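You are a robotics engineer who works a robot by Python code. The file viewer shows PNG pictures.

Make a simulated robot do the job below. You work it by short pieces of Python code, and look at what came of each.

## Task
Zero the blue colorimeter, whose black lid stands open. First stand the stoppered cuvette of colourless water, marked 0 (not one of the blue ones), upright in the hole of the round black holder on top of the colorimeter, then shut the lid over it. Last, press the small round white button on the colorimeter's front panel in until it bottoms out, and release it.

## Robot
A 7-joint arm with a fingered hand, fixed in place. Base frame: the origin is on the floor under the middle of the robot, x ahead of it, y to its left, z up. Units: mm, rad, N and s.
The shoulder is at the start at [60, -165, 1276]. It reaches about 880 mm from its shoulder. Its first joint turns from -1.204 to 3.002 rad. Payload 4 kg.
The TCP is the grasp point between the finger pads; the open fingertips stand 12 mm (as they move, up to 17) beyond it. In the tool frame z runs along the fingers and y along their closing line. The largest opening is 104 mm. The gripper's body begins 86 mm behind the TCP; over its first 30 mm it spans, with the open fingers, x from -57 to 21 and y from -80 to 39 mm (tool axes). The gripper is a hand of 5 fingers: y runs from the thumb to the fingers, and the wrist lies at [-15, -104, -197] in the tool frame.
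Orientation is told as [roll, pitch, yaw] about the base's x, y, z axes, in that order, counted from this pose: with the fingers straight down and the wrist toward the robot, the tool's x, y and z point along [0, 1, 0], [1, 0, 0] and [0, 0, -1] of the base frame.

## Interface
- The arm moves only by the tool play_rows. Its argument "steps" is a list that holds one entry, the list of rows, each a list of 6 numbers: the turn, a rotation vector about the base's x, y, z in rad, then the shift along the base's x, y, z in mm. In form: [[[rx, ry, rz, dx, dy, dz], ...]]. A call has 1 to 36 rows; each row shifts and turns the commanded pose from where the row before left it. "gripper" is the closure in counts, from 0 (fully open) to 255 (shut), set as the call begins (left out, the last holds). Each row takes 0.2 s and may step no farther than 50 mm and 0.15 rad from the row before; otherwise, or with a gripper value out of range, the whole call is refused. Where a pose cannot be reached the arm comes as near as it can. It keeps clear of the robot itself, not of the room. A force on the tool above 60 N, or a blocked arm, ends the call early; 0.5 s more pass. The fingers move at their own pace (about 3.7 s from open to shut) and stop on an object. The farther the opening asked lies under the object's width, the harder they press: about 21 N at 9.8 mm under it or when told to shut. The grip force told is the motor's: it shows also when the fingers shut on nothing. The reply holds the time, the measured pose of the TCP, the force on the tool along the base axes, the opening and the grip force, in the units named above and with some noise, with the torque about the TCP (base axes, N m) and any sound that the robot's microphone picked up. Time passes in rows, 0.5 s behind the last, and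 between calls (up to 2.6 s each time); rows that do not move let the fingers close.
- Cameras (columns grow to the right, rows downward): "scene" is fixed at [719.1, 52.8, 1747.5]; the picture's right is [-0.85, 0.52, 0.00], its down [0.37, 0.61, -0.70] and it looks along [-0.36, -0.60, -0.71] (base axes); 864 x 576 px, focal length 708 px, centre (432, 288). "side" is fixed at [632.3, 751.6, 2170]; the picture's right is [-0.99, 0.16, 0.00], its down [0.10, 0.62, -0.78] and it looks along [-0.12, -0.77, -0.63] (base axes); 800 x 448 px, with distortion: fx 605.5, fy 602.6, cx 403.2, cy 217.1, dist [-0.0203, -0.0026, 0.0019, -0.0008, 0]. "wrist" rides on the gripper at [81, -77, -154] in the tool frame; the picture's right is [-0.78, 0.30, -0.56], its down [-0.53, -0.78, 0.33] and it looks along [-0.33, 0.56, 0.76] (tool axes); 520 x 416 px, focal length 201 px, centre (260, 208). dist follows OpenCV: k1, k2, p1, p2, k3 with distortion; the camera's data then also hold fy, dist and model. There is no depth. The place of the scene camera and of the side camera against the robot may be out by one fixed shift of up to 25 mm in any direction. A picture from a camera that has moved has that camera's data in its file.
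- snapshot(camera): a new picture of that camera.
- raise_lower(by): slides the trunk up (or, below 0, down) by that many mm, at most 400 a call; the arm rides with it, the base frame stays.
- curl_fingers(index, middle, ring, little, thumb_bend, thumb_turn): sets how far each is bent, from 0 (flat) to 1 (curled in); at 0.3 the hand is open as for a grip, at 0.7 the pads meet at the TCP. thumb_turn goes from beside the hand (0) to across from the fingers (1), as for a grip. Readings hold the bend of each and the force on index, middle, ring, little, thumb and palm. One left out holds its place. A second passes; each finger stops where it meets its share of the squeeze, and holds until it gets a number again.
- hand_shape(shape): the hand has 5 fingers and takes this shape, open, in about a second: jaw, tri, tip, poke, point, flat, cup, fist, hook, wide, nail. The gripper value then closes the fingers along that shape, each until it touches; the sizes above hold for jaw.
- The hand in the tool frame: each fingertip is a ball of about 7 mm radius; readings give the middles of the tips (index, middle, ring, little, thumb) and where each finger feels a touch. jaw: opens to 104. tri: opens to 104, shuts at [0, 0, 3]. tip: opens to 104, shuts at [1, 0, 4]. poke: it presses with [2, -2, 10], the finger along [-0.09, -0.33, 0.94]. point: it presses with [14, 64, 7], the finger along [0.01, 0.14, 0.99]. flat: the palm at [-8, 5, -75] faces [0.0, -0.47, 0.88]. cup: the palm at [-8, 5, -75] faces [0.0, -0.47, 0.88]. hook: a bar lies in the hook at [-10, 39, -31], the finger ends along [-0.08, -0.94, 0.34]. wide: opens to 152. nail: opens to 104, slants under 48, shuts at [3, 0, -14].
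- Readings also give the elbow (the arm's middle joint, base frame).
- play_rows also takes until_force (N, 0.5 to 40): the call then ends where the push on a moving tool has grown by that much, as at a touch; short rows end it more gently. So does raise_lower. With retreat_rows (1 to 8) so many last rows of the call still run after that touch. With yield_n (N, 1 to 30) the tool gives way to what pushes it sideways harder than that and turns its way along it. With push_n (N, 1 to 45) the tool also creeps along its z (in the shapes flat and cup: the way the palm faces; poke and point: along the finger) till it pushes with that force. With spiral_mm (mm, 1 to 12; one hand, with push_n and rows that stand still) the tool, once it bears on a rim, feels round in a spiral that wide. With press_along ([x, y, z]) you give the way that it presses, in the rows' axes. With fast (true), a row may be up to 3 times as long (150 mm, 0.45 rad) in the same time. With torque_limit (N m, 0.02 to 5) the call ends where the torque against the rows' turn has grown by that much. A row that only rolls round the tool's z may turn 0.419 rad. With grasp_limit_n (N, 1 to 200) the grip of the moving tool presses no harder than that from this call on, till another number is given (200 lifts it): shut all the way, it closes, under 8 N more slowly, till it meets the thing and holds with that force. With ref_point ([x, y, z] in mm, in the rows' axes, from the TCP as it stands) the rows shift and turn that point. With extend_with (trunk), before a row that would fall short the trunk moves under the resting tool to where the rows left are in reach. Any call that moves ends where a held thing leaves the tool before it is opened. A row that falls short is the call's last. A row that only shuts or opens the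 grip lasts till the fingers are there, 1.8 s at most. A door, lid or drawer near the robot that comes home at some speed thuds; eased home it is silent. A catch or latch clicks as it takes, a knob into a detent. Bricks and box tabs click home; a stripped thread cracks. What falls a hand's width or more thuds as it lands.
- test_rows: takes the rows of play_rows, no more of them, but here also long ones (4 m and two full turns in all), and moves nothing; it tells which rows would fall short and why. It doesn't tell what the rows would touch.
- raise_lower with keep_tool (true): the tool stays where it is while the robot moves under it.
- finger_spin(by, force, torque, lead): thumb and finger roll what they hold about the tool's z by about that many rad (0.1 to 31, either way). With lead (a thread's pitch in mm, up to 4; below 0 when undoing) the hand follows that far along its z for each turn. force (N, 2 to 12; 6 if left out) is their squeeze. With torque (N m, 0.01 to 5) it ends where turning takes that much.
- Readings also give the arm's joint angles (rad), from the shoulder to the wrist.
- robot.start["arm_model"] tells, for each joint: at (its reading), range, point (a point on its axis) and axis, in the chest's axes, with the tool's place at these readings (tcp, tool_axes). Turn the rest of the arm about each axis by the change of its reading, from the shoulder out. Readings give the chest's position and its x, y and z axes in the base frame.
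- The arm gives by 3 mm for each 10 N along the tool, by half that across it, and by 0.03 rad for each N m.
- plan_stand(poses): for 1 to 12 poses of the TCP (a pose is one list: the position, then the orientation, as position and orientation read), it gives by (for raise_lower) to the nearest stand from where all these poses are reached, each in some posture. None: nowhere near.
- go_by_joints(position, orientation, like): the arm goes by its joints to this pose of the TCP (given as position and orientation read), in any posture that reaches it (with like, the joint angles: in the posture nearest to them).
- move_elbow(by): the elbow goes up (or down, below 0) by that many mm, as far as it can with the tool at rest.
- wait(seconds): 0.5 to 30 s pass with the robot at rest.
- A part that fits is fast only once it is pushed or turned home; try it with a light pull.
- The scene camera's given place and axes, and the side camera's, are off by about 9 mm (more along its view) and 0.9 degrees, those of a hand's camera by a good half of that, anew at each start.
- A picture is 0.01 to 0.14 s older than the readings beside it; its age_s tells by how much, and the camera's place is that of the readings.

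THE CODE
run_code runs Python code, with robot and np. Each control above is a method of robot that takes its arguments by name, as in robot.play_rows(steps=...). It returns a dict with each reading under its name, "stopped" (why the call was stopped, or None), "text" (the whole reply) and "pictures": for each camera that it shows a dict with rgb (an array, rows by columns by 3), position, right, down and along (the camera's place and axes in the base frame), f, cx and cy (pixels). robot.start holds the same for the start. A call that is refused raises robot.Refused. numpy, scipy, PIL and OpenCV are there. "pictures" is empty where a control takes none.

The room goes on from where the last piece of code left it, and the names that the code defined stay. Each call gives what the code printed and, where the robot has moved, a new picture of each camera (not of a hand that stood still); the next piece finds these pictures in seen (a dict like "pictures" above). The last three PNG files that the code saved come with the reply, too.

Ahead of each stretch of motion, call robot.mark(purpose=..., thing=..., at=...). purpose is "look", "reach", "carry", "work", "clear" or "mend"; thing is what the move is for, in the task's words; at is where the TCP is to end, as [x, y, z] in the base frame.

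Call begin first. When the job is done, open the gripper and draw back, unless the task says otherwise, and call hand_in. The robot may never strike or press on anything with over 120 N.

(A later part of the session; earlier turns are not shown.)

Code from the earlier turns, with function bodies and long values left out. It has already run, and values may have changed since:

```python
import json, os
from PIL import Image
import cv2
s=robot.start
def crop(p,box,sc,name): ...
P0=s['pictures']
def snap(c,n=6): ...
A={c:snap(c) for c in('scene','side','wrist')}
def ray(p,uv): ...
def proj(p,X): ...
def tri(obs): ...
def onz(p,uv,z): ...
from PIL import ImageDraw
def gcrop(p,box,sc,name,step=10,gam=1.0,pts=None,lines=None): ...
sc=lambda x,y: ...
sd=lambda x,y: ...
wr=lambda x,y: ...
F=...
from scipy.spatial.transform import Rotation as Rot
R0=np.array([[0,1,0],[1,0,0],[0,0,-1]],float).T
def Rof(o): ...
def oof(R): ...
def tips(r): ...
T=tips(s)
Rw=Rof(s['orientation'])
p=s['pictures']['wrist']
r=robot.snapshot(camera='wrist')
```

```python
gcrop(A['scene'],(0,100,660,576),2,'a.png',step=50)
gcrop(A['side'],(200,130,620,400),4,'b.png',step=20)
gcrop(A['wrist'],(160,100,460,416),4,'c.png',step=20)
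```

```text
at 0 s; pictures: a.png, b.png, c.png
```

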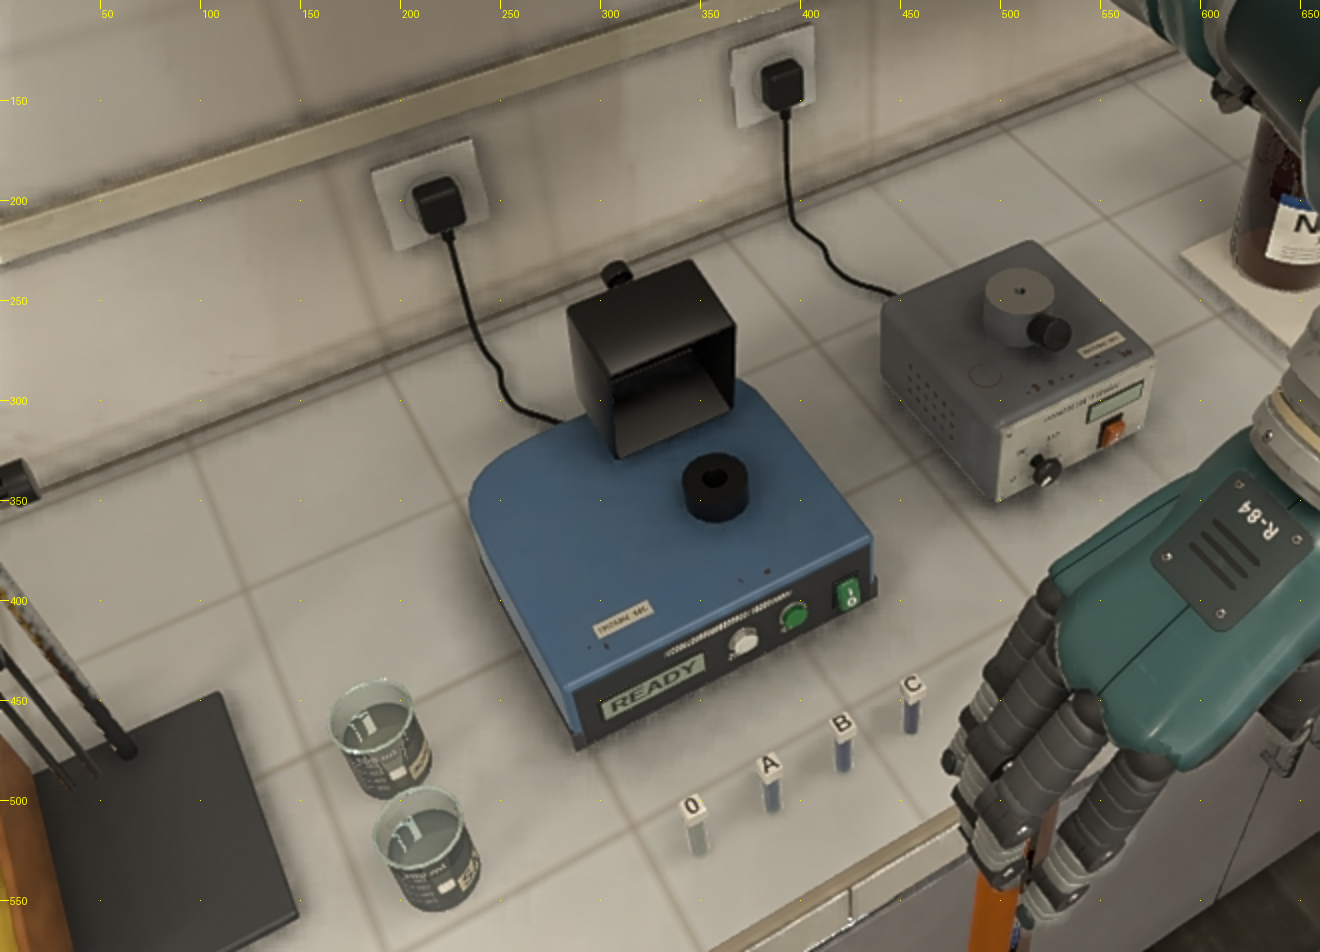

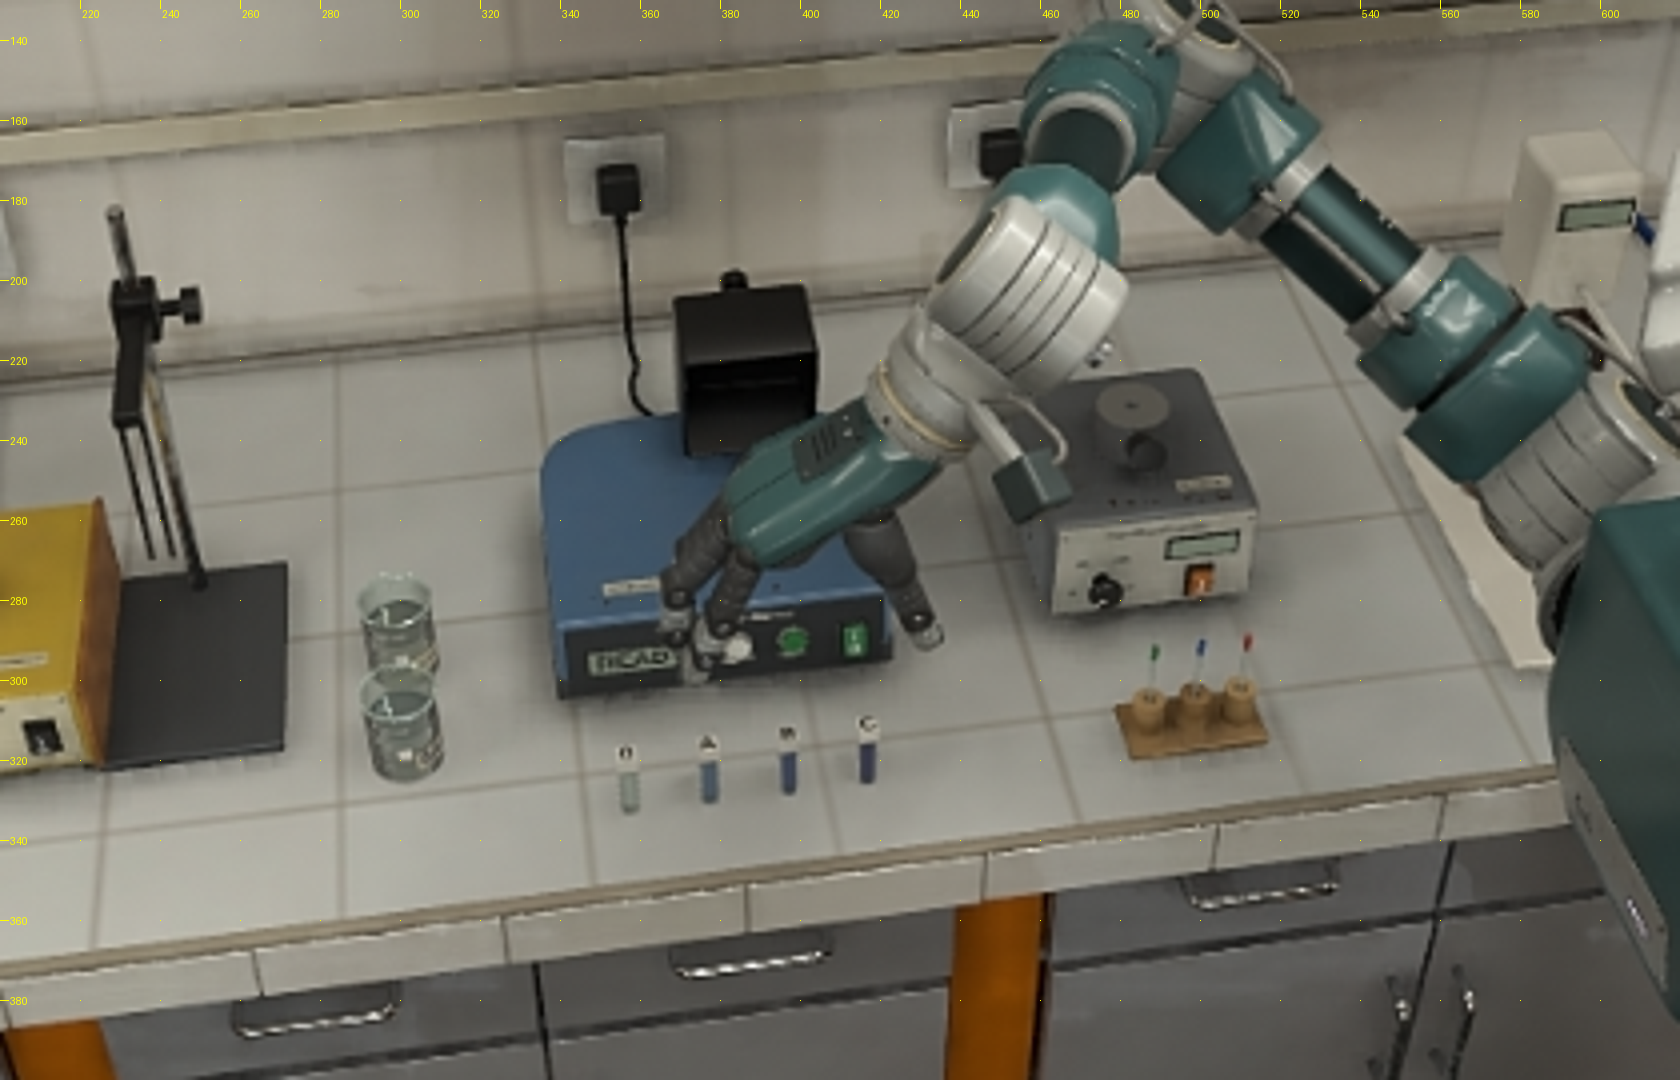

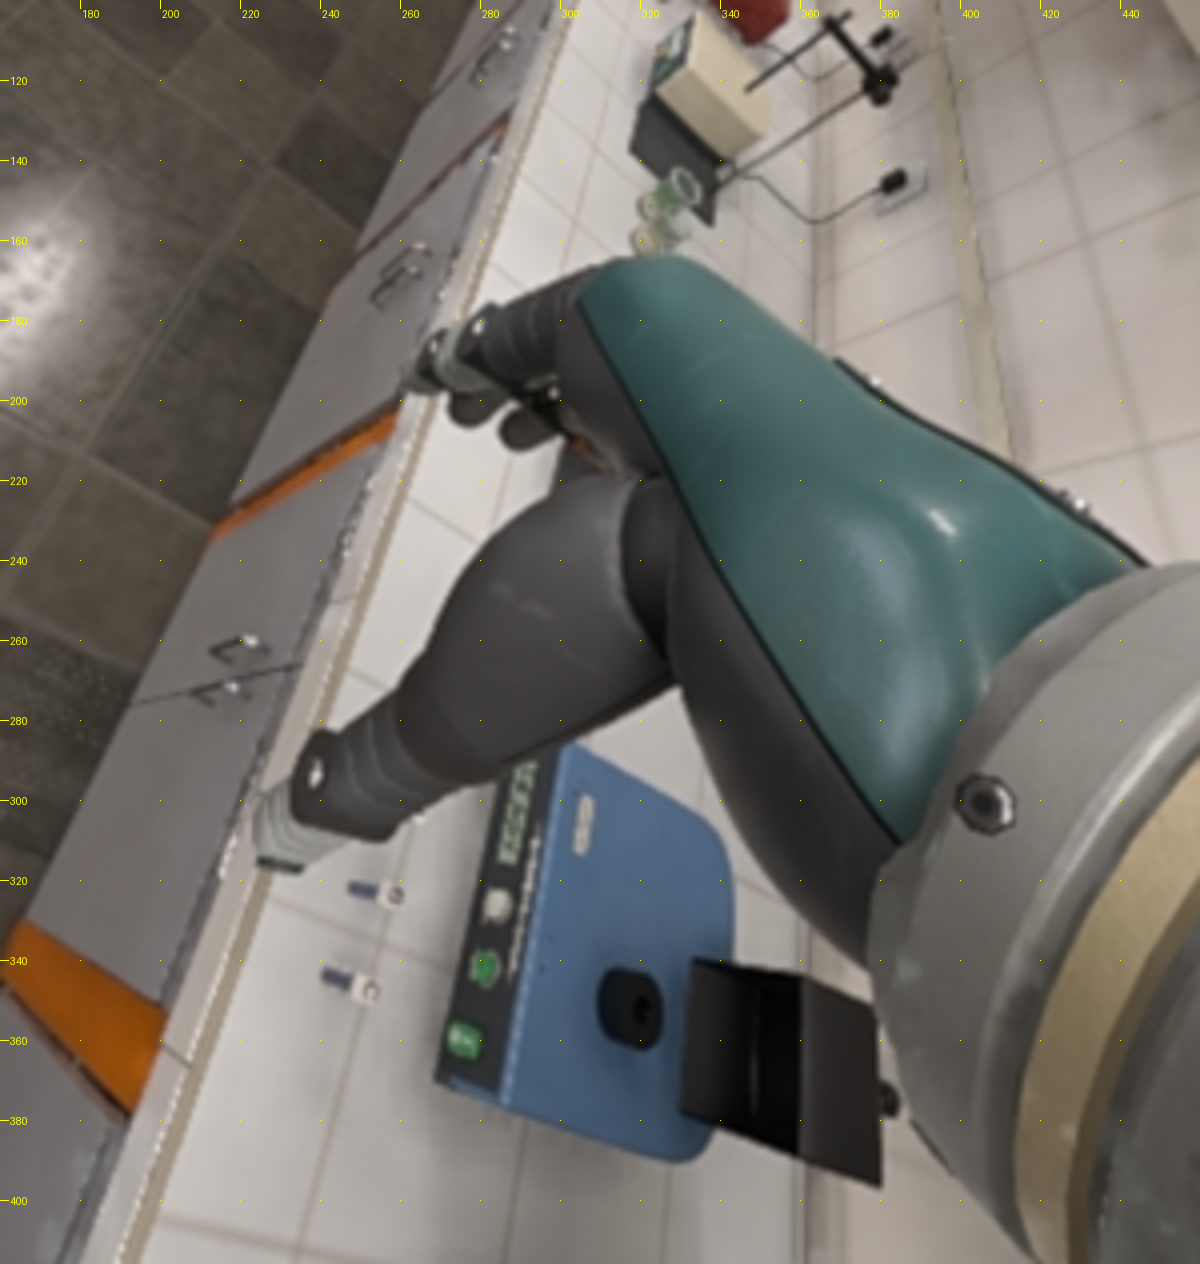

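```python
from scipy.optimize import least_squares
def corr(p,kind,x):
    # x: 6 params in camera's own axes (rot, trans), + common shift for fixed
    q=dict(p);C=np.stack([p['right'],p['down'],p['along']],1)
    U,_,Vt=np.linalg.svd(C);C=U@Vt
    i={'scene':0,'side':6,'wrist':12}[kind]
    C2=C@Rot.from_rotvec(x[i:i+3]).as_matrix()
    q['position']=np.array(p['position'])+C@x[i+3:i+6]+(x[18:21] if kind!='wrist' else 0)
    q['right'],q['down'],q['along']=C2.T
    return q
def fproj(p,X):
    X=np.array(X,float)-p['position']
    z=X@p['along'];x=X@p['right']/z;y=X@p['down']/z
    if 'dist' in p:
        k1,k2,p1,p2,k3=p['dist'];r2=x*x+y*y;k=1+k1*r2+k2*r2*r2
        x,y=x*k+2*p1*x*y+p2*(r2+2*x*x),y*k+p1*(r2+2*y*y)+2*p2*x*y
    return np.stack([p['cx']+p['f']*x,p['cy']+p.get('fy',p['f'])*y],-1)
V={'sc':(A['scene'],'scene'),'sd':(A['side'],'side'),'w0':(A['wrist'],'wrist')}
OB=[] # (view, name, uv, sigma)
for k,v in F.items():
    for c,uv in zip(('sc','sd','w0'),v):
        if uv is not None: OB.append((c,k,uv,0.5 if k.endswith('top') or k in('hole',) else 0.9))
GO=[('sc',1,0,317.5,514.5),('sc',0,0,423.3,454.7),('sc',-1,1,461,330.5),('sc',-1,2,407,271.5),('sc',2,2,121,396),('sc',2,1,153.5,477.5),('sc',-3,2,554,209),
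('sd',1,0,345.5,323.5),('sd',2,0,285.3,330.5),('sd',3,0,225.7,337.5),('sd',0,0,404.2,316.5),('sd',-1,0,462.2,309.5),('sd',2,2,284.2,252.5),('sd',-1,1,449.3,270),('sd',-3,2,534.5,225.3),('sd',-3,1,552.5,258.2),('sd',-3,0,572.2,296.2),('sd',2,1,285,288.7),
('w0',0,0,255,336.5),('w0',-1,0,235,410)]
Tn=np.array(s['position'])+np.array([[6.3,58.5,3],[-11,59.3,4],[-27.8,59.3,-0.4],[-43,57,-19],[0,-60,2]])@Rof([0.001,0,0]).T
KO=[('w0',Tn[0],(265,193.5),1.5),('w0',Tn[1],(277,201.5),1),('w0',Tn[2],(290,207.8),1),('w0',Tn[4],(231,309),2),
('sc',Tn[0],(516,552),3),('sc',Tn[3],(478,478),3),('sc',Tn[4],(643,461),3),('sd',Tn[0],(374,297.5),1),('sd',Tn[4],(432,289),1)]
def BA(verbose=True,extra=None):
    names=sorted({o[1] for o in OB}); names=[n for n in names if sum(o[1]==n for o in OB)>1]
    x0=np.zeros(27+3*len(names)); x0[:21]=globals().get('XC',np.zeros(21)); x0[21:27]=globals().get('XG',[470,-380,870,0,160,160])
    for i,n in enumerate(names): x0[27+3*i:30+3*i]=tri([(corr(*V[o[0]],x0),o[2]) for o in OB if o[1]==n])[0]
    def res(x,show=False):
        C={k:corr(p,kind,x) for k,(p,kind) in V.items()}
        P={n:x[27+3*i:30+3*i] for i,n in enumerate(names)}
        r=[];lab=[]
        for c,n,uv,sg in OB:
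            if n in P: r.append((fproj(C[c],P[n])-uv)/sg);lab.append((c,n))
        g=x[21:27];ex=np.array([np.cos(g[3]),np.sin(g[3]),0]);ey=np.array([np.sin(g[3]),-np.cos(g[3]),0])
        for c,i,j,u,v in GO: r.append((fproj(C[c],g[:3]+i*g[4]*ex+j*g[5]*ey)-(u,v))/0.7);lab.append((c,i,j))
        for c,X,uv,sg in KO: r.append((fproj(C[c],X)-uv)/sg);lab.append((c,'K',uv))
        if show:
            for l,e in zip(lab,r):
                if np.abs(e).max()>1.8: print(l,e.round(1))
        r+=[x[0:3]/0.009,x[3:6]/[5,5,8],x[6:9]/0.009,x[9:12]/[5,5,8],x[12:15]/0.0055,x[15:18]/[3,3,4.5],x[18:21]/11]
        if extra: r+=extra(P,g)
        return np.concatenate([np.atleast_1d(e) for e in r])
    so=least_squares(res,x0,x_scale='jac',loss='soft_l1',f_scale=2);x=so.x
    cov=np.linalg.inv(so.jac.T@so.jac);sdv=np.sqrt(np.diag(cov))
    P={n:x[27+3*i:30+3*i] for i,n in enumerate(names)}
    if verbose:
        res(x,True);np.set_printoptions(suppress=True,linewidth=160)
        print('cost',so.cost,len(so.fun)-len(x));print(x[:21].reshape(-1,3).round(3));print('grid',x[21:27].round(3),sdv[21:27].round(2))
        for i,n in enumerate(names): print(n,P[n].round(1),sdv[27+3*i:30+3*i].round(1))
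    return x[:21],x[21:27],P
XC,XG,PT=BA()
```

```text
('sc', -1, 1) [-3.8  1.7]
('sd', 3, 0) [-2.3  0.9]
('w0', -1, 0) [-0.5  2.9]
cost 29.462104012515457 96
[[-0.001  0.003  0.006]
 [ 3.002  0.721 -7.535]
 [ 0.009 -0.005 -0.003]
 [-3.15  -0.779  4.049]
 [-0.007 -0.004 -0.001]
 [ 5.13   2.629 -3.278]
 [ 7.555  7.067  5.122]]
grid [ 463.259 -386.819  889.796    0.007  165.312  163.838] [2.22 5.22 7.06 0.   1.73 1.97]
0bot [ 599.3 -348.   889. ] [ 2.4  6.3 10.4]
0top [ 597.5 -352.9  942.4] [2.  4.9 7.1]
Atop [ 543.  -352.4  943.6] [2.  4.8 6.9]
BFL [ 638.6 -449.8  900. ] [ 2.6  8.8 12.3]
BFR [ 398.2 -453.2  899. ] [3.2 7.  8.8]
Btop [ 488.8 -351.7  945.4] [1.8 4.3 5.7]
Cbot [ 433.2 -354.3  883.2] [2.6 5.6 8.4]
Ctop [ 433.9 -352.4  944.7] [2.1 4.4 5.9]
TFL [ 633.2 -456.4  966.3] [2.4 6.3 7.5]
TFR [ 403.9 -451.9  974.4] [3.1 6.7 8. ]
green [ 470.9 -444.4  936.3] [2.5 6.4 7.9]
hingeL [ 526.7 -604.6  981.1] [2.8 8.7 8.1]
hingeR [ 432.1 -604.2  982.3] [3.4 9.2 8.6]
hole [ 479.7 -540.3  995.5] [2.4 6.4 6. ]
knob [ 480.8 -674.5 1088. ] [2.9 9.1 6.5]
lidBL [ 528.7 -647.  1097.6] [ 4.2 14.9 12.7]
lidBR [ 432.9 -648.8 1097.6] [3.  8.6 6.2]
lidFL [ 527.6 -580.  1088.4] [2.5 7.5 6.1]
lidFR [ 432.8 -584.3 1085.5] [2.8 7.6 6. ]
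white [ 510.7 -443.6  935.9] [2.4 6.3 7.8]
at 0 s; pictures: none, as the robot has not moved
```

```python
C={k:corr(p,kind,XC) for k,(p,kind) in V.items()}
print('cab',tri([(C['sc'],(185,59)),(C['sd'],(338,114))]))
print('wall',onz(C['sc'],(193,283),890),'edge',onz(C['sc'],(420,540),890))
print('grey top',tri([(C['sc'],(510,245.5)),(C['sd'],(483,231))]))
print('bottle base',onz(C['sc'],(642,230),895))
print('beaker',tri([(C['sc'],(209.5,515.5)),(C['sd'],(299.5,303.5))]),tri([(C['sc'],(186,458)),(C['sd'],(298.7,280))]))
print('capil',onz(C['sd'],(487,313),895))
def rows_to(p0,R_0,p1,R_1,n):
    rv=Rot.from_matrix(R_1@R_0.T).as_rotvec()
    return [list(rv/n)+list((np.array(p1)-p0)/n) for i in range(n)]
p0=np.array(s['position']);
for roll in(-0.5,-0.65,-0.8):
    R1=Rof([roll,0,0])
    way=[(p0,Rof([0,0,0])),([598,-352,1000],R1),([598,-352,938],R1),([598,-352,1075],R1),([480,-540,1075],R1),([480,-540,1020],R1),([480,-520,1140],R1),([480,-674,1140],Rof([0,0,0])),([480,-674,1088],Rof([0,0,0])),([480,-510,1065],R1)]
    rows=sum([rows_to(np.array(a[0],float),a[1],b[0],b[1],1) for a,b in zip(way,way[1:])],[])
    print(roll,robot.test_rows(steps=[rows])['text'])
    print(robot.plan_stand(poses=[list(map(float,w[0]))+list(oof(w[1])) for w in way[1:]])['text'])
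gcrop(A['scene'],(100,0,450,120),3,'a.png',step=20)
gcrop(A['side'],(300,40,560,160),4,'b.png',step=20)
```

```text
cab (array([ 598.05803027, -602.80215168, 1425.69936004]), [1.9, 1.9])
wall [ 629.12426394 -886.09017781  890.        ] edge [ 531.74041406 -284.11632486  890.        ]
grey top (array([ 201.36484017, -562.00424098, 1024.42538223]), [0.8, 0.8])
bottle base [-123.77352668 -577.93683885  895.        ]
beaker (array([ 747.49892366, -415.80334155,  957.90492257]), [0.4, 0.4]) (array([ 747.18417873, -505.43539   ,  960.58094651]), [0.9, 0.9])
capil [ 231.74316889 -358.45153879  895.        ]
-0.5 would fall short: row 7, 8, 9 (row 7: joint 7 at its end (1 is at the shoulder); short by 142.0 mm and 0.454 rad; another posture of the arm reaches the last pose; with extend_with the robot looks for a place from which the rows are in reach)
fingertips at the last pose, as now bent (base frame): [[537.0, -504.0, 1061.0], [538.0, -519.0, 1068.0], [538.0, -532.0, 1080.0], [536.0, -536.0, 1104.0], [420.0, -509.0, 1065.0]]
by: 0.0
-0.65 would fall short: row 7, 8, 9 (row 7: joint 7 at its end (1 is at the shoulder); short by 130.0 mm and 0.559 rad; another posture of the arm reaches the last pose; with extend_with the robot looks for a place from which the rows are in reach)
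fingertips at the last pose, as now bent (base frame): [[537.0, -505.0, 1060.0], [538.0, -519.0, 1070.0], [538.0, -530.0, 1083.0], [536.0, -530.0, 1108.0], [420.0, -509.0, 1065.0]]
by: 0.0
-0.8 would fall short: row 7, 8, 9 (row 7: joint 7 at its end (1 is at the shoulder); short by 118.0 mm and 0.611 rad; another posture of the arm reaches the last pose; with extend_with the robot looks for a place from which the rows are in reach)
fingertips at the last pose, as now bent (base frame): [[537.0, -506.0, 1060.0], [538.0, -518.0, 1072.0], [538.0, -527.0, 1087.0], [536.0, -524.0, 1111.0], [420.0, -509.0, 1065.0]]
by: 0.0
at 0 s; pictures: scene, wrist, side, a.png, b.png
```

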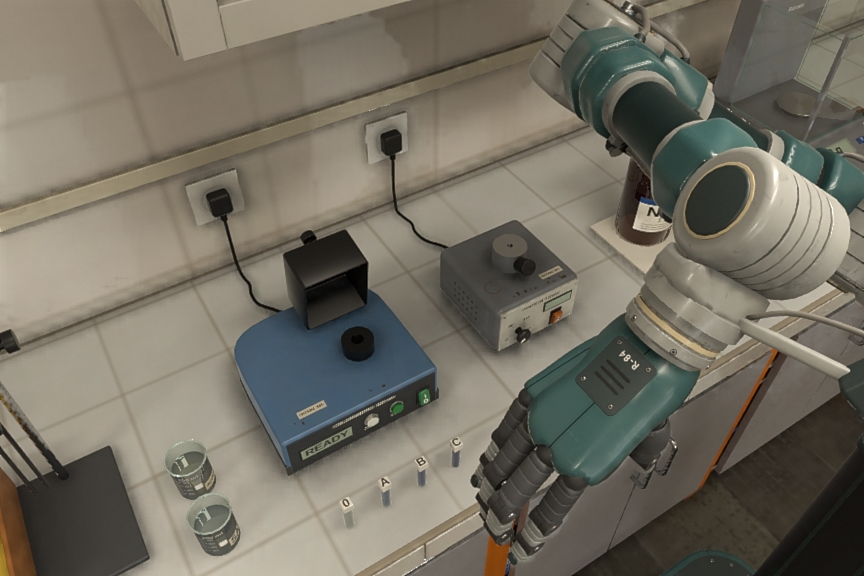

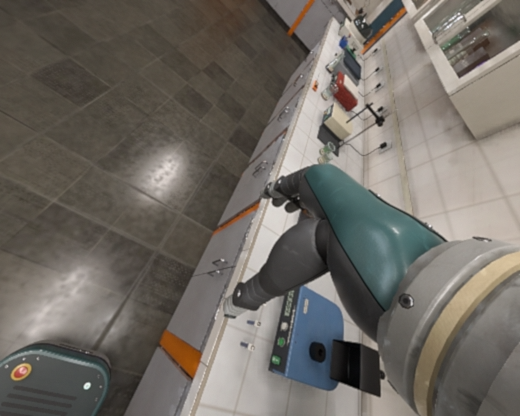

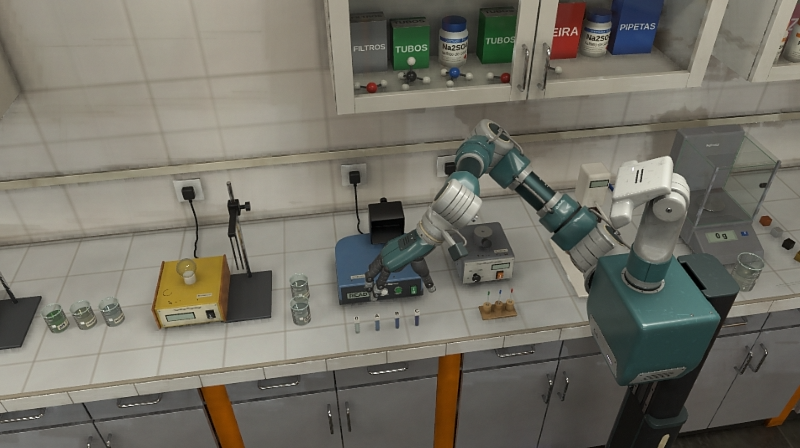

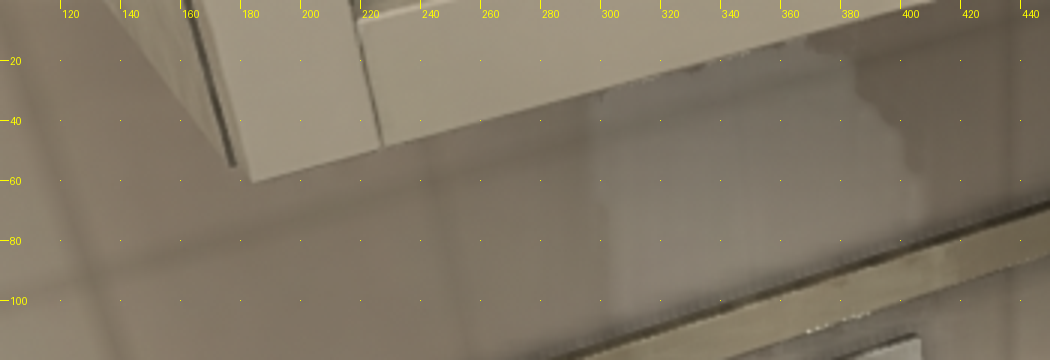

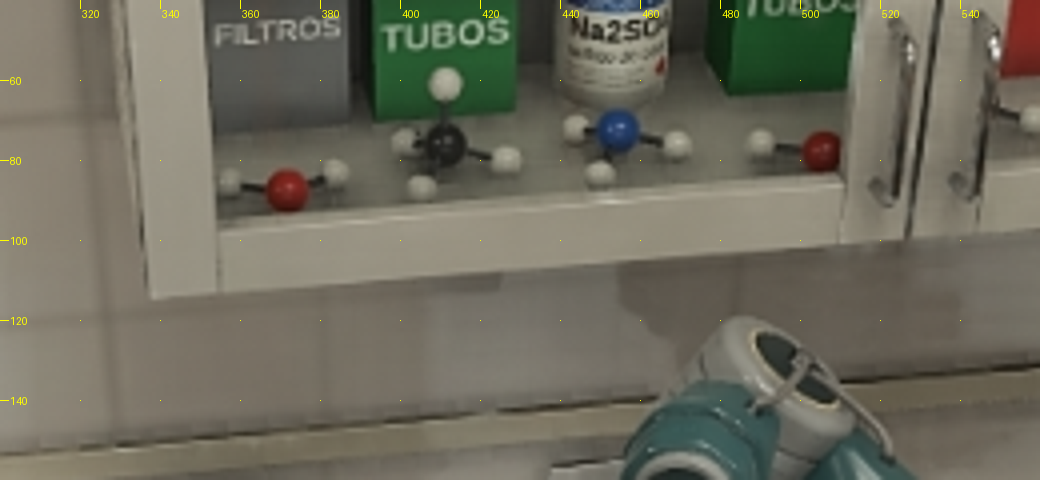

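```python
M=s['arm_model'];qa=np.array(M['at']);PTS=np.array(M['point']);AX=np.array(M['axis']);AX/=np.linalg.norm(AX,axis=1)[:,None];RG=np.array(M['range'])
CH=np.array(s['chest position']);CA=np.array(s['chest axes']).T
def fk(q,ch=None):
    ch=CH if ch is None else ch
    R=np.eye(3);t=np.zeros(3);P=[];Ax=[]
    for i in range(7):
        p=R@PTS[i]+t;a=R@AX[i];P.append(p);Ax.append(a)
        Ri=Rot.from_rotvec(a*(q[i]-qa[i])).as_matrix();R=Ri@R;t=Ri@(t-p)+p
    U,_,Vt=np.linalg.svd(CA@R@np.array(M['tool_axes']).T)
    return CA@(R@M['tcp']+t)+ch,U@Vt,np.array(P)@CA.T+ch,np.array(Ax)@CA.T
print(fk(np.array(s['joint angles']))[:3])
def jac(q,ch=None):
    p,R,P,Ax=fk(q,ch);return p,R,np.vstack([np.cross(Ax,p-P).T/300,Ax.T])
def ik(p1,R1,q,ch=None,it=30,center=0.0):
    q=q.copy()
    for i in range(it):
        p,R,J=jac(q,ch);e=np.r_[(p1-p)/300,Rot.from_matrix(R1@R.T).as_rotvec()]
        if np.linalg.norm(e)<1e-4:break
        dq=J.T@np.linalg.solve(J@J.T+1e-4*np.eye(6),e);q+=dq*min(1,0.2/np.abs(dq).max())
    return q,np.linalg.norm(e)
def follow(way,q,ch=None,show=True):
    for a,b in zip(way,way[1:]):
        rv=Rot.from_matrix(b[1]@a[1].T).as_rotvec()
        for t in np.linspace(0,1,15)[1:]:
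            q,e=ik(np.array(a[0])*(1-t)+np.array(b[0])*t,Rot.from_rotvec(rv*t).as_matrix()@a[1],q,ch)
        P=fk(q,ch)[2]
        if show: print(np.round(b[0]),oof(b[1]).round(2),q.round(2),'elb',P[3].round(),'wr',P[5].round(),'margin',np.minimum(q-RG[:,0],RG[:,1]-q).min().round(2),round(e,3))
    return q
def family(p1,R1,q,ch=None,n=8):
    out=[]
    for sg in(1,-1):
        qq=q.copy();prev=None
        for i in range(n*3):
            J=jac(qq,ch)[2];nv=np.linalg.svd(J)[2][-1]
            if prev is None: nv*=sg*np.sign(nv[0])
            elif nv@prev<0: nv=-nv
            prev=nv;qq,e=ik(p1,R1,qq+0.1*nv,ch)
            if i%3==2: out.append((sg*i,qq.copy()))
    for i,qq in sorted(out,key=lambda a:a[0]):
        print(i,qq.round(2),fk(qq,ch)[2][3].round(),np.minimum(qq-RG[:,0],RG[:,1]-qq).min().round(2))
q0=np.array(s['joint angles'])
R1=Rof([-0.6,0,0])
way=[(p0,Rof([0,0,0])),([598,-352,1000],R1),([598,-352,938],R1),([598,-352,1075],R1),([480,-540,1075],R1),([480,-540,1020],R1),([480,-520,1140],R1),([480,-674,1140],Rof([0,0,0])),([480,-674,1088],Rof([0,0,0]))]
q=follow(way,q0)
family(np.array(way[-1][0]),way[-1][1],q)
```

```text
(array([ 513.69980873,  -79.52454815, 1307.28450784]), array([[ 0.00107576,  0.9999944 ,  0.00316961],
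       [ 0.99999942, -0.00107546, -0.00009614],
       [-0.00009273,  0.00316971, -0.99999497]]), array([[  60.50072   ,  -95.20072   , 1274.84264   ],
       [  60.5010076 , -165.20096   , 1274.7746399 ],
       [ 120.13426732, -233.08372924, 1322.07298455],
       [ 271.12824446, -376.63685299, 1438.90040632],
       [ 325.17230559, -291.91011999, 1467.14672971],
       [ 408.66969102,  -94.45236017, 1504.17645173],
       [ 441.85100095,  -94.42222792, 1460.36186274]]))
[ 598 -352 1000] [-0.6  0.   0. ] [ 1.79  0.96 -2.18  1.75 -2.46  1.15 -2.18] elb [ 267. -434. 1309.] wr [ 494. -253. 1171.] margin 0.38 0.0
[ 598 -352  938] [-0.6  0.   0. ] [ 1.66  0.91 -2.2   1.67 -2.57  1.09 -2.06] elb [ 283. -423. 1282.] wr [ 494. -253. 1109.] margin 0.3 0.0
[ 598 -352 1075] [-0.6  0.   0. ] [ 1.94  1.   -2.14  1.8  -2.33  1.23 -2.33] elb [ 250. -441. 1336.] wr [ 494. -253. 1246.] margin 0.42 0.0
[ 480 -540 1075] [-0.6  0.   0. ] [ 2.11  1.63 -2.17  1.89 -2.37  1.05 -2.86] elb [  62. -506. 1263.] wr [ 376. -441. 1246.] margin 0.14 0.0
[ 480 -540 1020] [-0.6  0.   0. ] [ 2.03  1.6  -2.27  1.86 -2.49  0.93 -2.7 ] elb [  70. -506. 1265.] wr [ 376. -441. 1191.] margin 0.3 0.0
[ 480 -520 1140] [-0.6  0.   0. ] [ 2.2   1.61 -2.07  1.94 -2.27  1.23 -2.93] elb [  69. -506. 1269.] wr [ 376. -421. 1311.] margin 0.07 0.0
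[ 480 -674 1140] [0. 0. 0.] [ 2.16  1.43 -2.08  0.88 -1.19  1.14 -3.78] elb [ 119. -500. 1302.] wr [ 376. -689. 1337.] margin -0.77 0.0
[ 480 -674 1088] [0. 0. 0.] [ 2.05  1.45 -2.12  0.9  -1.09  1.01 -3.82] elb [ 116. -501. 1292.] wr [ 376. -689. 1285.] margin -0.82 0.0
-23 [ 0.69  1.34 -0.27  0.9  -1.62  1.26 -3.77] [ 128. -495. 1224.] -0.76
-20 [ 0.8   1.4  -0.5   0.9  -1.49  1.19 -3.77] [ 122. -498. 1240.] -0.76
-17 [ 0.95  1.43 -0.74  0.9  -1.4   1.15 -3.77] [ 119. -500. 1251.] -0.77
-14 [ 1.12  1.45 -0.97  0.9  -1.34  1.12 -3.78] [ 117. -501. 1260.] -0.78
-11 [ 1.3   1.46 -1.2   0.9  -1.29  1.1  -3.79] [ 116. -501. 1267.] -0.78
-8 [ 1.49  1.47 -1.43  0.9  -1.24  1.07 -3.79] [ 116. -501. 1273.] -0.79
-5 [ 1.68  1.47 -1.66  0.9  -1.19  1.06 -3.8 ] [ 116. -501. 1279.] -0.8
-2 [ 1.87  1.46 -1.89  0.9  -1.15  1.04 -3.81] [ 116. -501. 1285.] -0.81
2 [ 2.22  1.43 -2.35  0.9  -1.02  0.99 -3.84] [ 117. -500. 1300.] -0.84
5 [ 2.38  1.41 -2.59  0.9  -0.93  0.96 -3.87] [ 119. -499. 1311.] -0.87
8 [ 2.49  1.36 -2.81  0.9  -0.79  0.91 -3.91] [ 122. -496. 1325.] -0.91
11 [ 2.56  1.29 -3.01  0.9  -0.61  0.87 -3.98] [ 130. -492. 1343.] -0.98
14 [ 2.57  1.22 -3.18  0.9  -0.4   0.83 -4.07] [ 140. -485. 1361.] -1.07
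17 [ 2.55  1.15 -3.32  0.9  -0.17  0.81 -4.18] [ 153. -477. 1377.] -1.17
20 [ 2.5   1.07 -3.45  0.9   0.07  0.8  -4.29] [ 169. -467. 1389.] -1.28
23 [ 2.45  1.   -3.56  0.9   0.3   0.82 -4.4 ] [ 187. -456. 1399.] -1.39
at 0 s; pictures: none, as the robot has not moved
```

```python
qh=follow(way[:6],q0,show=False)
H=np.array([480,-604.5,975.]);
def lidpose(th,a,tilt,L=95,Hh=92):
    l=np.array([0,np.cos(th),np.sin(th)]);n=np.array([0,-np.sin(th),np.cos(th)])
    p=H+L*l+Hh*n
    y=np.cos(a)*np.array([1,0,0])+np.sin(a)*l
    m=np.cross(n,y)  # ~ l
    z=-(np.cos(tilt)*n+np.sin(tilt)*m)
    return p,np.stack([np.cross(y,z),y,z],1)
for dz in(0,130):
  for a in(0,-0.3,-0.5,-0.8,0.3):
    for tilt in(1.3,1.57,1.8,2.0):
        w=[way[5],lidpose(np.radians(78),a,tilt)]
        q=follow(w,qh,ch=CH+[0,0,dz],show=False)
        q2=follow([w[1],lidpose(0,a,tilt-1.36)],q,ch=CH+[0,0,dz],show=False)
        print(dz,a,tilt,oof(w[1][1]).round(2),q.round(2),q2.round(2))
```

```text
0 0 1.3 [0.06 0.   0.  ] [ 2.04  1.41 -2.18  0.81 -0.95  1.05 -3.89] [ 2.16  1.66 -2.15  1.61 -1.53  0.94 -3.18]
0 0 1.57 [-0.21  0.    0.  ] [ 2.14  1.54 -2.14  1.14 -1.45  0.91 -3.65] [ 2.14  1.66 -2.13  1.78 -1.91  0.97 -2.99]
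0 0 1.8 [-0.44  0.    0.  ] [ 2.14  1.61 -2.12  1.35 -1.83  0.85 -3.45] [ 2.11  1.63 -2.15  1.89 -2.22  1.03 -2.84]
0 0 2.0 [-0.64  0.    0.  ] [ 2.12  1.64 -2.14  1.49 -2.16  0.83 -3.27] [ 2.08  1.59 -2.19  1.97 -2.47  1.11 -2.72]
0 -0.3 1.3 [ 0.05  0.29 -0.06] [ 1.86  1.16 -2.12  0.47 -1.01  1.3  -3.82] [ 2.18  1.67 -2.16  1.72 -1.83  0.98 -2.7 ]
0 -0.3 1.57 [-0.22  0.29 -0.06] [ 2.04  1.31 -2.16  0.91 -1.43  1.14 -3.61] [ 2.16  1.6  -2.18  1.82 -2.12  1.1  -2.56]
0 -0.3 1.8 [-0.45  0.29 -0.06] [ 2.09  1.38 -2.17  1.15 -1.75  1.09 -3.47] [ 2.11  1.52 -2.2   1.88 -2.32  1.23 -2.46]
0 -0.3 2.0 [-0.65  0.29 -0.06] [ 2.1   1.43 -2.19  1.31 -2.02  1.07 -3.37] [ 2.05  1.43 -2.22  1.92 -2.46  1.35 -2.41]
0 -0.5 1.3 [ 0.03  0.49 -0.11] [ 1.62  0.89 -2.12 -0.03 -0.91  1.52 -3.94] [ 1.25  0.09 -1.87 -1.53 -0.65  1.55 -4.07]
0 -0.5 1.57 [-0.24  0.49 -0.11] [ 1.91  1.13 -2.16  0.64 -1.37  1.29 -3.67] [ 2.17  1.54 -2.22  1.83 -2.18  1.21 -2.3 ]
0 -0.5 1.8 [-0.47  0.49 -0.11] [ 2.01  1.22 -2.2   0.95 -1.66  1.22 -3.53] [ 2.11  1.43 -2.23  1.85 -2.31  1.35 -2.25]
0 -0.5 2.0 [-0.67  0.49 -0.11] [ 2.04  1.27 -2.22  1.14 -1.9   1.19 -3.44] [ 2.04  1.33 -2.24  1.84 -2.4   1.48 -2.23]
0 -0.8 1.3 [-0.03  0.78 -0.21] [ 1.63  0.86 -2.3   0.09 -0.9   1.61 -3.79] [ 1.01  0.13 -2.16 -1.58 -0.55  1.57 -3.55]
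0 -0.8 1.57 [-0.3   0.78 -0.21] [ 1.67  0.84 -2.24  0.17 -1.21  1.51 -3.83] [ 2.43  1.39 -2.58  1.79 -2.15  1.32 -1.93]
0 -0.8 1.8 [-0.53  0.78 -0.21] [ 1.76  0.9  -2.2   0.42 -1.5   1.42 -3.77] [ 2.13  1.28 -2.32  1.75 -2.21  1.5  -1.98]
0 -0.8 2.0 [-0.73  0.78 -0.21] [ 1.88  1.02 -2.26  0.79 -1.73  1.35 -3.63] [ 2.04  1.17 -2.3   1.69 -2.24  1.62 -2.01]
0 0.3 1.3 [ 0.05 -0.29  0.06] [ 2.2   1.57 -2.31  0.94 -0.7   0.87 -4.17] [ 2.21  1.6  -2.22  1.46 -1.23  1.   -3.66]
0 0.3 1.57 [-0.22 -0.29  0.06] [ 2.2   1.72 -2.16  1.26 -1.28  0.67 -3.87] [ 2.11  1.67 -2.09  1.69 -1.62  0.91 -3.48]
0 0.3 1.8 [-0.45 -0.29  0.06] [ 2.1   1.77 -2.1   1.45 -1.77  0.53 -3.53] [ 2.05  1.7  -2.07  1.85 -1.97  0.87 -3.31]
0 0.3 2.0 [-0.65 -0.29  0.06] [ 2.07  1.79 -2.13  1.58 -2.32  0.5  -3.12] [ 2.02  1.72 -2.1   1.96 -2.3   0.87 -3.14]
130 0 1.3 [0.06 0.   0.  ] [ 1.62  1.31 -2.28  0.7  -0.38  0.81 -4.22] [ 2.02  1.54 -2.46  1.52 -1.37  0.48 -3.28]
130 0 1.57 [-0.21  0.    0.  ] [ 1.91  1.43 -2.43  1.06 -0.99  0.49 -3.86] [ 2.08  1.54 -2.53  1.68 -2.11  0.55 -2.72]
130 0 1.8 [-0.44  0.    0.  ] [ 2.03  1.49 -2.51  1.26 -1.78  0.4  -3.26] [ 2.    1.49 -2.5   1.79 -2.54  0.71 -2.4 ]
130 0 2.0 [-0.64  0.    0.  ] [ 1.97  1.5  -2.48  1.38 -2.42  0.46 -2.75] [ 1.89  1.42 -2.47  1.85 -2.79  0.88 -2.23]
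130 -0.3 1.3 [ 0.05  0.29 -0.06] [ 1.46  1.07 -2.21  0.31 -0.57  1.1  -4.  ] [ 2.09  1.56 -2.53  1.63 -1.94  0.54 -2.5 ]
130 -0.3 1.57 [-0.22  0.29 -0.06] [ 1.79  1.23 -2.38  0.85 -1.09  0.78 -3.69] [ 2.09  1.47 -2.57  1.73 -2.34  0.73 -2.19]
130 -0.3 1.8 [-0.45  0.29 -0.06] [ 1.93  1.27 -2.5   1.08 -1.56  0.67 -3.37] [ 1.98  1.36 -2.53  1.78 -2.53  0.93 -2.05]
130 -0.3 2.0 [-0.65  0.29 -0.06] [ 1.96  1.29 -2.55  1.23 -1.98  0.67 -3.08] [ 1.88  1.25 -2.49  1.79 -2.63  1.12 -1.99]
130 -0.5 1.3 [ 0.03  0.49 -0.11] [ 1.3   0.88 -2.26 -0.03 -0.5   1.33 -3.97] [ 0.77  0.13 -2.01 -1.44 -0.2   1.41 -3.84]
130 -0.5 1.57 [-0.24  0.49 -0.11] [ 1.62  1.06 -2.32  0.56 -1.03  1.   -3.72] [ 2.09  1.39 -2.62  1.73 -2.37  0.85 -1.92]
130 -0.5 1.8 [-0.47  0.49 -0.11] [ 1.79  1.12 -2.45  0.88 -1.41  0.86 -3.48] [ 1.99  1.25 -2.58  1.74 -2.44  1.05 -1.86]
130 -0.5 2.0 [-0.67  0.49 -0.11] [ 1.86  1.14 -2.54  1.06 -1.74  0.81 -3.26] [ 1.89  1.13 -2.54  1.72 -2.47  1.22 -1.85]
130 -0.8 1.3 [-0.03  0.78 -0.21] [ 1.45  0.92 -2.42  0.28 -0.65  1.34 -3.75] [ 2.04  0.33 -3.77  1.73 -0.65 -0.41 -2.08]
130 -0.8 1.57 [-0.3   0.78 -0.21] [ 1.33  0.77 -2.32  0.01 -0.86  1.35 -3.88] [ 0.77 -0.   -2.15 -1.46 -0.67  1.2  -3.47]
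130 -0.8 1.8 [-0.53  0.78 -0.21] [ 1.46  0.82 -2.37  0.29 -1.15  1.19 -3.77] [ 2.04  1.01 -2.76  1.64 -2.18  1.1  -1.58]
130 -0.8 2.0 [-0.73  0.78 -0.21] [ 1.61  0.9  -2.45  0.65 -1.45  1.06 -3.57] [ 1.9   0.94 -2.65  1.57 -2.16  1.28 -1.68]
130 0.3 1.3 [ 0.05 -0.29  0.06] [ 1.59  1.39 -2.38  0.77  0.23  0.76 -4.77] [ 2.1   1.45 -2.63  1.37 -0.77  0.57 -4.02]
130 0.3 1.57 [-0.22 -0.29  0.06] [ 1.96  1.55 -2.54  1.13 -0.12  0.31 -4.76] [ 1.95  1.56 -2.39  1.6  -1.58  0.46 -3.47]
130 0.3 1.8 [-0.45 -0.29  0.06] [ 1.71  1.61 -2.26  1.32 -2.57  0.03 -2.48] [ 1.44  1.58 -1.91  1.74 -2.29  0.47 -2.93]
130 0.3 2.0 [-0.65 -0.29  0.06] [ 1.83  1.6  -2.42  1.43 -3.44  0.3  -1.73] [ 1.74  1.57 -2.28  1.84 -2.8   0.58 -2.56]
at 0 s; pictures: none, as the robot has not moved
```

```python
for dz in(70,100,130):
    ch=CH+[0,0,dz];print('dz',dz)
    Rk=Rof([-0.64,0,0])
    w=[([480,-540,1020+dz],R1),([480,-560,1140],Rk),([480,-650,1130],Rk),([480,-674,1088],Rk),([480,-600,1107],Rof([-0.6,0,0])),([480,-510,1067],Rof([-0.45,0,0]))]
    q=follow(w,qh,ch=ch)
for dz in(0,100):
  for o in([-0.8,0,0],[-1.0,0,0],[-1.0,0,-0.2],[-0.9,-0.3,-0.3],[-0.9,0.3,0.0]):
    Rb=Rof(o);tc=np.array([510.7,-443.6,936])-Rb@[14,64,0]
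    print('finger',(Rb@[0.01,0.14,0.99]).round(2))
    q=follow([way[5],(tc,Rb)],qh,ch=CH+[0,0,dz])
Rb=Rof([-1,0,0]);tc=np.array([510.7,-443.6,936])-Rb@[14,64,0]
q=follow([way[5],(tc,Rb)],qh,ch=CH+[0,0,100]);family(tc,Rb,q,CH+[0,0,100],6)
```

```text
dz 70
[ 480 -560 1140] [-0.64  0.    0.  ] [ 2.09  1.64 -2.18  1.85 -2.41  1.02 -2.88] elb [  60. -506. 1331.] wr [ 376. -454. 1307.] margin 0.12 0.0
[ 480 -650 1130] [-0.64  0.    0.  ] [ 2.08  1.64 -2.19  1.57 -2.26  0.81 -3.12] elb [  59. -506. 1331.] wr [ 376. -544. 1297.] margin -0.12 0.0
[ 480 -674 1088] [-0.64  0.    0.  ] [ 2.02  1.6  -2.27  1.46 -2.26  0.64 -3.07] elb [  72. -505. 1336.] wr [ 376. -568. 1255.] margin -0.07 0.0
[ 480 -600 1107] [-0.6  0.   0. ] [ 2.06  1.64 -2.22  1.7  -2.35  0.85 -2.94] elb [  59. -505. 1330.] wr [ 376. -501. 1278.] margin 0.07 0.0
[ 480 -510 1067] [-0.45  0.    0.  ] [ 2.01  1.59 -2.29  1.86 -2.38  0.86 -2.65] elb [  74. -505. 1337.] wr [ 376. -438. 1251.] margin 0.27 0.0
dz 100
[ 480 -560 1140] [-0.64  0.    0.  ] [ 2.05  1.62 -2.23  1.84 -2.47  0.95 -2.79] elb [  64. -506. 1363.] wr [ 376. -454. 1307.] margin 0.21 0.0
[ 480 -650 1130] [-0.64  0.    0.  ] [ 2.04  1.62 -2.24  1.55 -2.31  0.73 -3.03] elb [  64. -506. 1363.] wr [ 376. -544. 1297.] margin -0.03 0.0
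[ 480 -674 1088] [-0.64  0.    0.  ] [ 1.96  1.56 -2.33  1.43 -2.33  0.55 -2.94] elb [  83. -505. 1369.] wr [ 376. -568. 1255.] margin 0.06 0.0
[ 480 -600 1107] [-0.6  0.   0. ] [ 2.01  1.61 -2.28  1.68 -2.41  0.77 -2.83] elb [  66. -506. 1363.] wr [ 376. -501. 1278.] margin 0.17 0.0
[ 480 -510 1067] [-0.45  0.    0.  ] [ 1.96  1.55 -2.34  1.83 -2.46  0.79 -2.54] elb [  85. -505. 1370.] wr [ 376. -438. 1251.] margin 0.22 0.0
dz 130
[ 480 -560 1140] [-0.64  0.    0.  ] [ 2.01  1.6  -2.29  1.81 -2.54  0.89 -2.69] elb [  72. -505. 1395.] wr [ 376. -454. 1307.] margin 0.28 0.0
[ 480 -650 1130] [-0.64  0.    0.  ] [ 1.99  1.59 -2.3   1.53 -2.38  0.65 -2.91] elb [  73. -505. 1396.] wr [ 376. -544. 1297.] margin 0.09 0.0
[ 480 -674 1088] [-0.64  0.    0.  ] [ 1.89  1.51 -2.39  1.39 -2.42  0.47 -2.77] elb [  98. -504. 1402.] wr [ 376. -568. 1255.] margin 0.18 0.0
[ 480 -600 1107] [-0.6  0.   0. ] [ 1.95  1.57 -2.33  1.65 -2.49  0.7  -2.71] elb [  78. -505. 1397.] wr [ 376. -501. 1278.] margin 0.23 0.0
[ 480 -510 1067] [-0.45  0.    0.  ] [ 1.89  1.5  -2.38  1.79 -2.55  0.72 -2.41] elb [ 101. -503. 1403.] wr [ 376. -438. 1251.] margin 0.19 0.0
finger [ 0.14 -0.7  -0.7 ]
[ 447. -453.  946.] [-0.8  0.   0. ] [ 1.79  1.36 -2.44  2.08 -2.96  1.24 -2.11] elb [ 144. -495. 1278.] wr [ 342. -322. 1094.] margin -0.1 0.0
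finger [ 0.14 -0.83 -0.54]
[ 447. -451.  948.] [-1.  0.  0.] [ 1.7   1.23 -2.46  2.07 -3.05  1.45 -2.06] elb [ 187. -481. 1275.] wr [ 342. -293. 1067.] margin -0.18 0.0
finger [-0.03 -0.84 -0.54]
[ 446. -438.  948.] [-1.   0.  -0.2] [ 1.67  1.08 -2.41  2.   -2.82  1.62 -1.95] elb [ 232. -459. 1276.] wr [ 376. -263. 1067.] margin 0.04 0.0
finger [ 0.08 -0.83 -0.55]
[ 447. -433.  928.] [-0.9 -0.3 -0.3] [ 1.53  1.03 -2.4   1.98 -2.97  1.75 -1.56] elb [ 246. -450. 1253.] wr [ 356. -253. 1025.] margin -0.11 0.0
finger [-0.05 -0.77 -0.64]
[ 453. -452.  965.] [-0.9  0.3  0. ] [ 1.84  1.24 -2.39  2.   -2.61  1.34 -2.46] elb [ 184. -482. 1294.] wr [ 393. -307. 1125.] margin 0.18 0.0
finger [ 0.14 -0.7  -0.7 ]
[ 447. -453.  946.] [-0.8  0.   0. ] [ 1.5   1.14 -2.47  1.86 -3.08  1.2  -1.77] elb [ 213. -469. 1349.] wr [ 342. -322. 1094.] margin -0.22 0.0
finger [ 0.14 -0.83 -0.54]
[ 447. -451.  948.] [-1.  0.  0.] [ 1.43  1.01 -2.48  1.82 -3.09  1.42 -1.79] elb [ 247. -447. 1332.] wr [ 342. -293. 1067.] margin -0.23 0.0
finger [-0.03 -0.84 -0.54]
[ 446. -438.  948.] [-1.   0.  -0.2] [ 1.42  0.9  -2.43  1.76 -2.85  1.53 -1.74] elb [ 276. -424. 1326.] wr [ 376. -263. 1067.] margin 0.02 0.0
finger [ 0.08 -0.83 -0.55]
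[ 447. -433.  928.] [-0.9 -0.3 -0.3] [ 1.26  0.86 -2.37  1.7  -2.98  1.67 -1.39] elb [ 277. -414. 1291.] wr [ 356. -253. 1025.] margin -0.12 0.0
finger [-0.05 -0.77 -0.64]
[ 453. -452.  965.] [-0.9  0.3  0. ] [ 1.63  1.04 -2.5   1.81 -2.71  1.2  -2.16] elb [ 244. -452. 1369.] wr [ 393. -307. 1125.] margin 0.07 0.0
[ 447. -451.  948.] [-1.  0.  0.] [ 1.43  1.01 -2.48  1.82 -3.09  1.42 -1.79] elb [ 247. -447. 1332.] wr [ 342. -293. 1067.] margin -0.23 0.0
-17 [ 0.41  1.14 -1.15  1.82 -3.37  1.37 -2.3 ] [ 130. -467. 1233.] -0.51
-14 [ 0.58  1.17 -1.37  1.82 -3.33  1.39 -2.22] [ 147. -470. 1250.] -0.47
-11 [ 0.76  1.17 -1.6   1.82 -3.29  1.4  -2.15] [ 164. -471. 1266.] -0.43
-8 [ 0.94  1.16 -1.82  1.82 -3.25  1.41 -2.07] [ 181. -470. 1281.] -0.39
-5 [ 1.12  1.14 -2.04  1.82 -3.21  1.42 -1.99] [ 200. -466. 1297.] -0.34
-2 [ 1.28  1.09 -2.26  1.82 -3.15  1.42 -1.9 ] [ 221. -459. 1313.] -0.29
2 [ 1.54  0.9  -2.68  1.82 -3.02  1.41 -1.65] [ 277. -427. 1351.] -0.15
5 [ 1.62  0.77 -2.86  1.82 -2.93  1.38 -1.5 ] [ 309. -398. 1368.] -0.3
8 [ 1.66  0.61 -3.02  1.82 -2.84  1.34 -1.33] [ 341. -358. 1381.] -0.46
11 [ 1.67  0.44 -3.17  1.82 -2.76  1.28 -1.16] [ 368. -312. 1386.] -0.6
14 [ 1.66  0.27 -3.3   1.82 -2.69  1.2  -0.98] [ 387. -260. 1383.] -0.74
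17 [ 1.62  0.11 -3.44  1.82 -2.63  1.12 -0.8 ] [ 398. -207. 1371.] -0.88
at 0 s; pictures: none, as the robot has not moved
```

```python
def show(r):
    print('stopped',r['stopped'])
    for k in('time_s','position','orientation','force','wrist_torque','opening','grip_force','bend','finger forces','fingertips','joint angles','elbow','chest position'): print(' ',k,r.get(k))
    for k in r:
        if k not in s and k!='pictures': print(' *',k,r[k])
cmd={'p':np.array([515.3,-82.8,1305.2]),'R':Rof([0,0,0])}
def ease(n):
    t=np.linspace(0,1,n+1);return (1-np.cos(np.pi*t))/2
def mkrows(ps,Rs):
    rows=[];p=cmd['p'];R=cmd['R']
    for p1,R_1 in zip(ps,Rs):
        rows.append([float(v) for v in np.r_[Rot.from_matrix(R_1@R.T).as_rotvec(),p1-p]]);p=p1;R=R_1
    return rows
def path(ctrl,R_1,n,lin=False):
    # Bezier from the commanded pose through control points, eased by arc length
    from math import comb
    P=np.array([cmd['p']]+[np.array(c,float) for c in ctrl]);m=len(P)-1
    t=np.linspace(0,1,400);B=sum(comb(m,i)*(t**i*(1-t)**(m-i))[:,None]*P[i] for i in range(m+1))
    L=np.r_[0,np.cumsum(np.linalg.norm(np.diff(B,axis=0),axis=1))]
    u=(np.linspace(0,1,n+1) if lin else ease(n))[1:]
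    ps=np.stack([np.interp(u*L[-1],L,B[:,k]) for k in range(3)],1)
    R_1=cmd['R'] if R_1 is None else R_1
    rv=Rot.from_matrix(R_1@cmd['R'].T).as_rotvec()
    return ps,[Rot.from_rotvec(rv*a).as_matrix()@cmd['R'] for a in u]
def play(ps,Rs,**kw):
    global last
    last=robot.play_rows(steps=[mkrows(ps,Rs)],**kw)
    if last['stopped']: cmd['p']=np.array(last['position']);cmd['R']=Rof(last['orientation'])
    else: cmd['p']=np.array(ps[-1]);cmd['R']=Rs[-1]
    show(last);print('cmd',cmd['p'].round(1),oof(cmd['R']).round(3));return last
RG_=Rof([-0.62,0,0])
robot.mark(purpose='reach',thing='cuvette of colourless water marked 0',at=[598,-352,939])
r=robot.hand_shape(shape='tip');show(r);rtip=r
g=np.array([598,-352,939.])
r=play(*path([g-110*RG_[:,2]],RG_,15),gripper=130)
r1=r
B1={c:snap(c) for c in('scene','side','wrist')}
```

```text
stopped None
  time_s 0.9
  position [515.1, -83.0, 1305.3]
  orientation [0.003, 0.001, 0.0]
  force [0.1, 0.0, 1.0]
  wrist_torque [0.01, -0.01, -0.06]
  opening 103.0
  grip_force 0.1
  bend [0.31, 0.9, 0.92, 0.92, 0.3, 0.97]
  finger forces [0.0, 0.1, 0.0, 0.0, 0.0, 0.0]
  fingertips [[0.2, 58.5, 2.8], [-9.2, -3.4, -42.1], [-24.6, -7.7, -50.2], [-36.9, -8.5, -55.5], [0.4, -59.5, 1.9]]
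  joint angles [2.239, 0.728, -1.681, 1.876, -1.583, 1.477, -1.991]
  elbow [269.3, -377.7, 1440.1]
  chest position [3.4, -3.2, 1274.9]
stopped None
  time_s 5.0
  position [598.8, -285.0, 1029.3]
  orientation [-0.618, 0.0, 0.004]
  force [0.1, -0.3, 0.0]
  wrist_torque [-0.01, 0.0, 0.01]
  opening 51.0
  grip_force 0.1
  bend [0.5, 0.93, 0.95, 0.96, 0.5, 1.0]
  finger forces [0.1, 0.1, 0.0, 0.0, 0.0, 0.1]
  fingertips [[-0.6, 32.9, 3.7], [-8.8, -3.8, -47.3], [-25.0, -7.1, -56.4], [-37.1, -7.5, -61.4], [-0.1, -34.3, 3.9]]
  joint angles [1.848, 0.815, -2.173, 1.819, -2.381, 1.304, -2.103]
  elbow [299.2, -400.4, 1331.9]
  chest position [3.7, -3.8, 1276.0]
 * joints allow a turn about the tool's z of [5.411, -0.698]
cmd [ 598.  -288.1 1028.5] [-0.62  0.    0.  ]
at 5 s; pictures: scene, wrist, side
```

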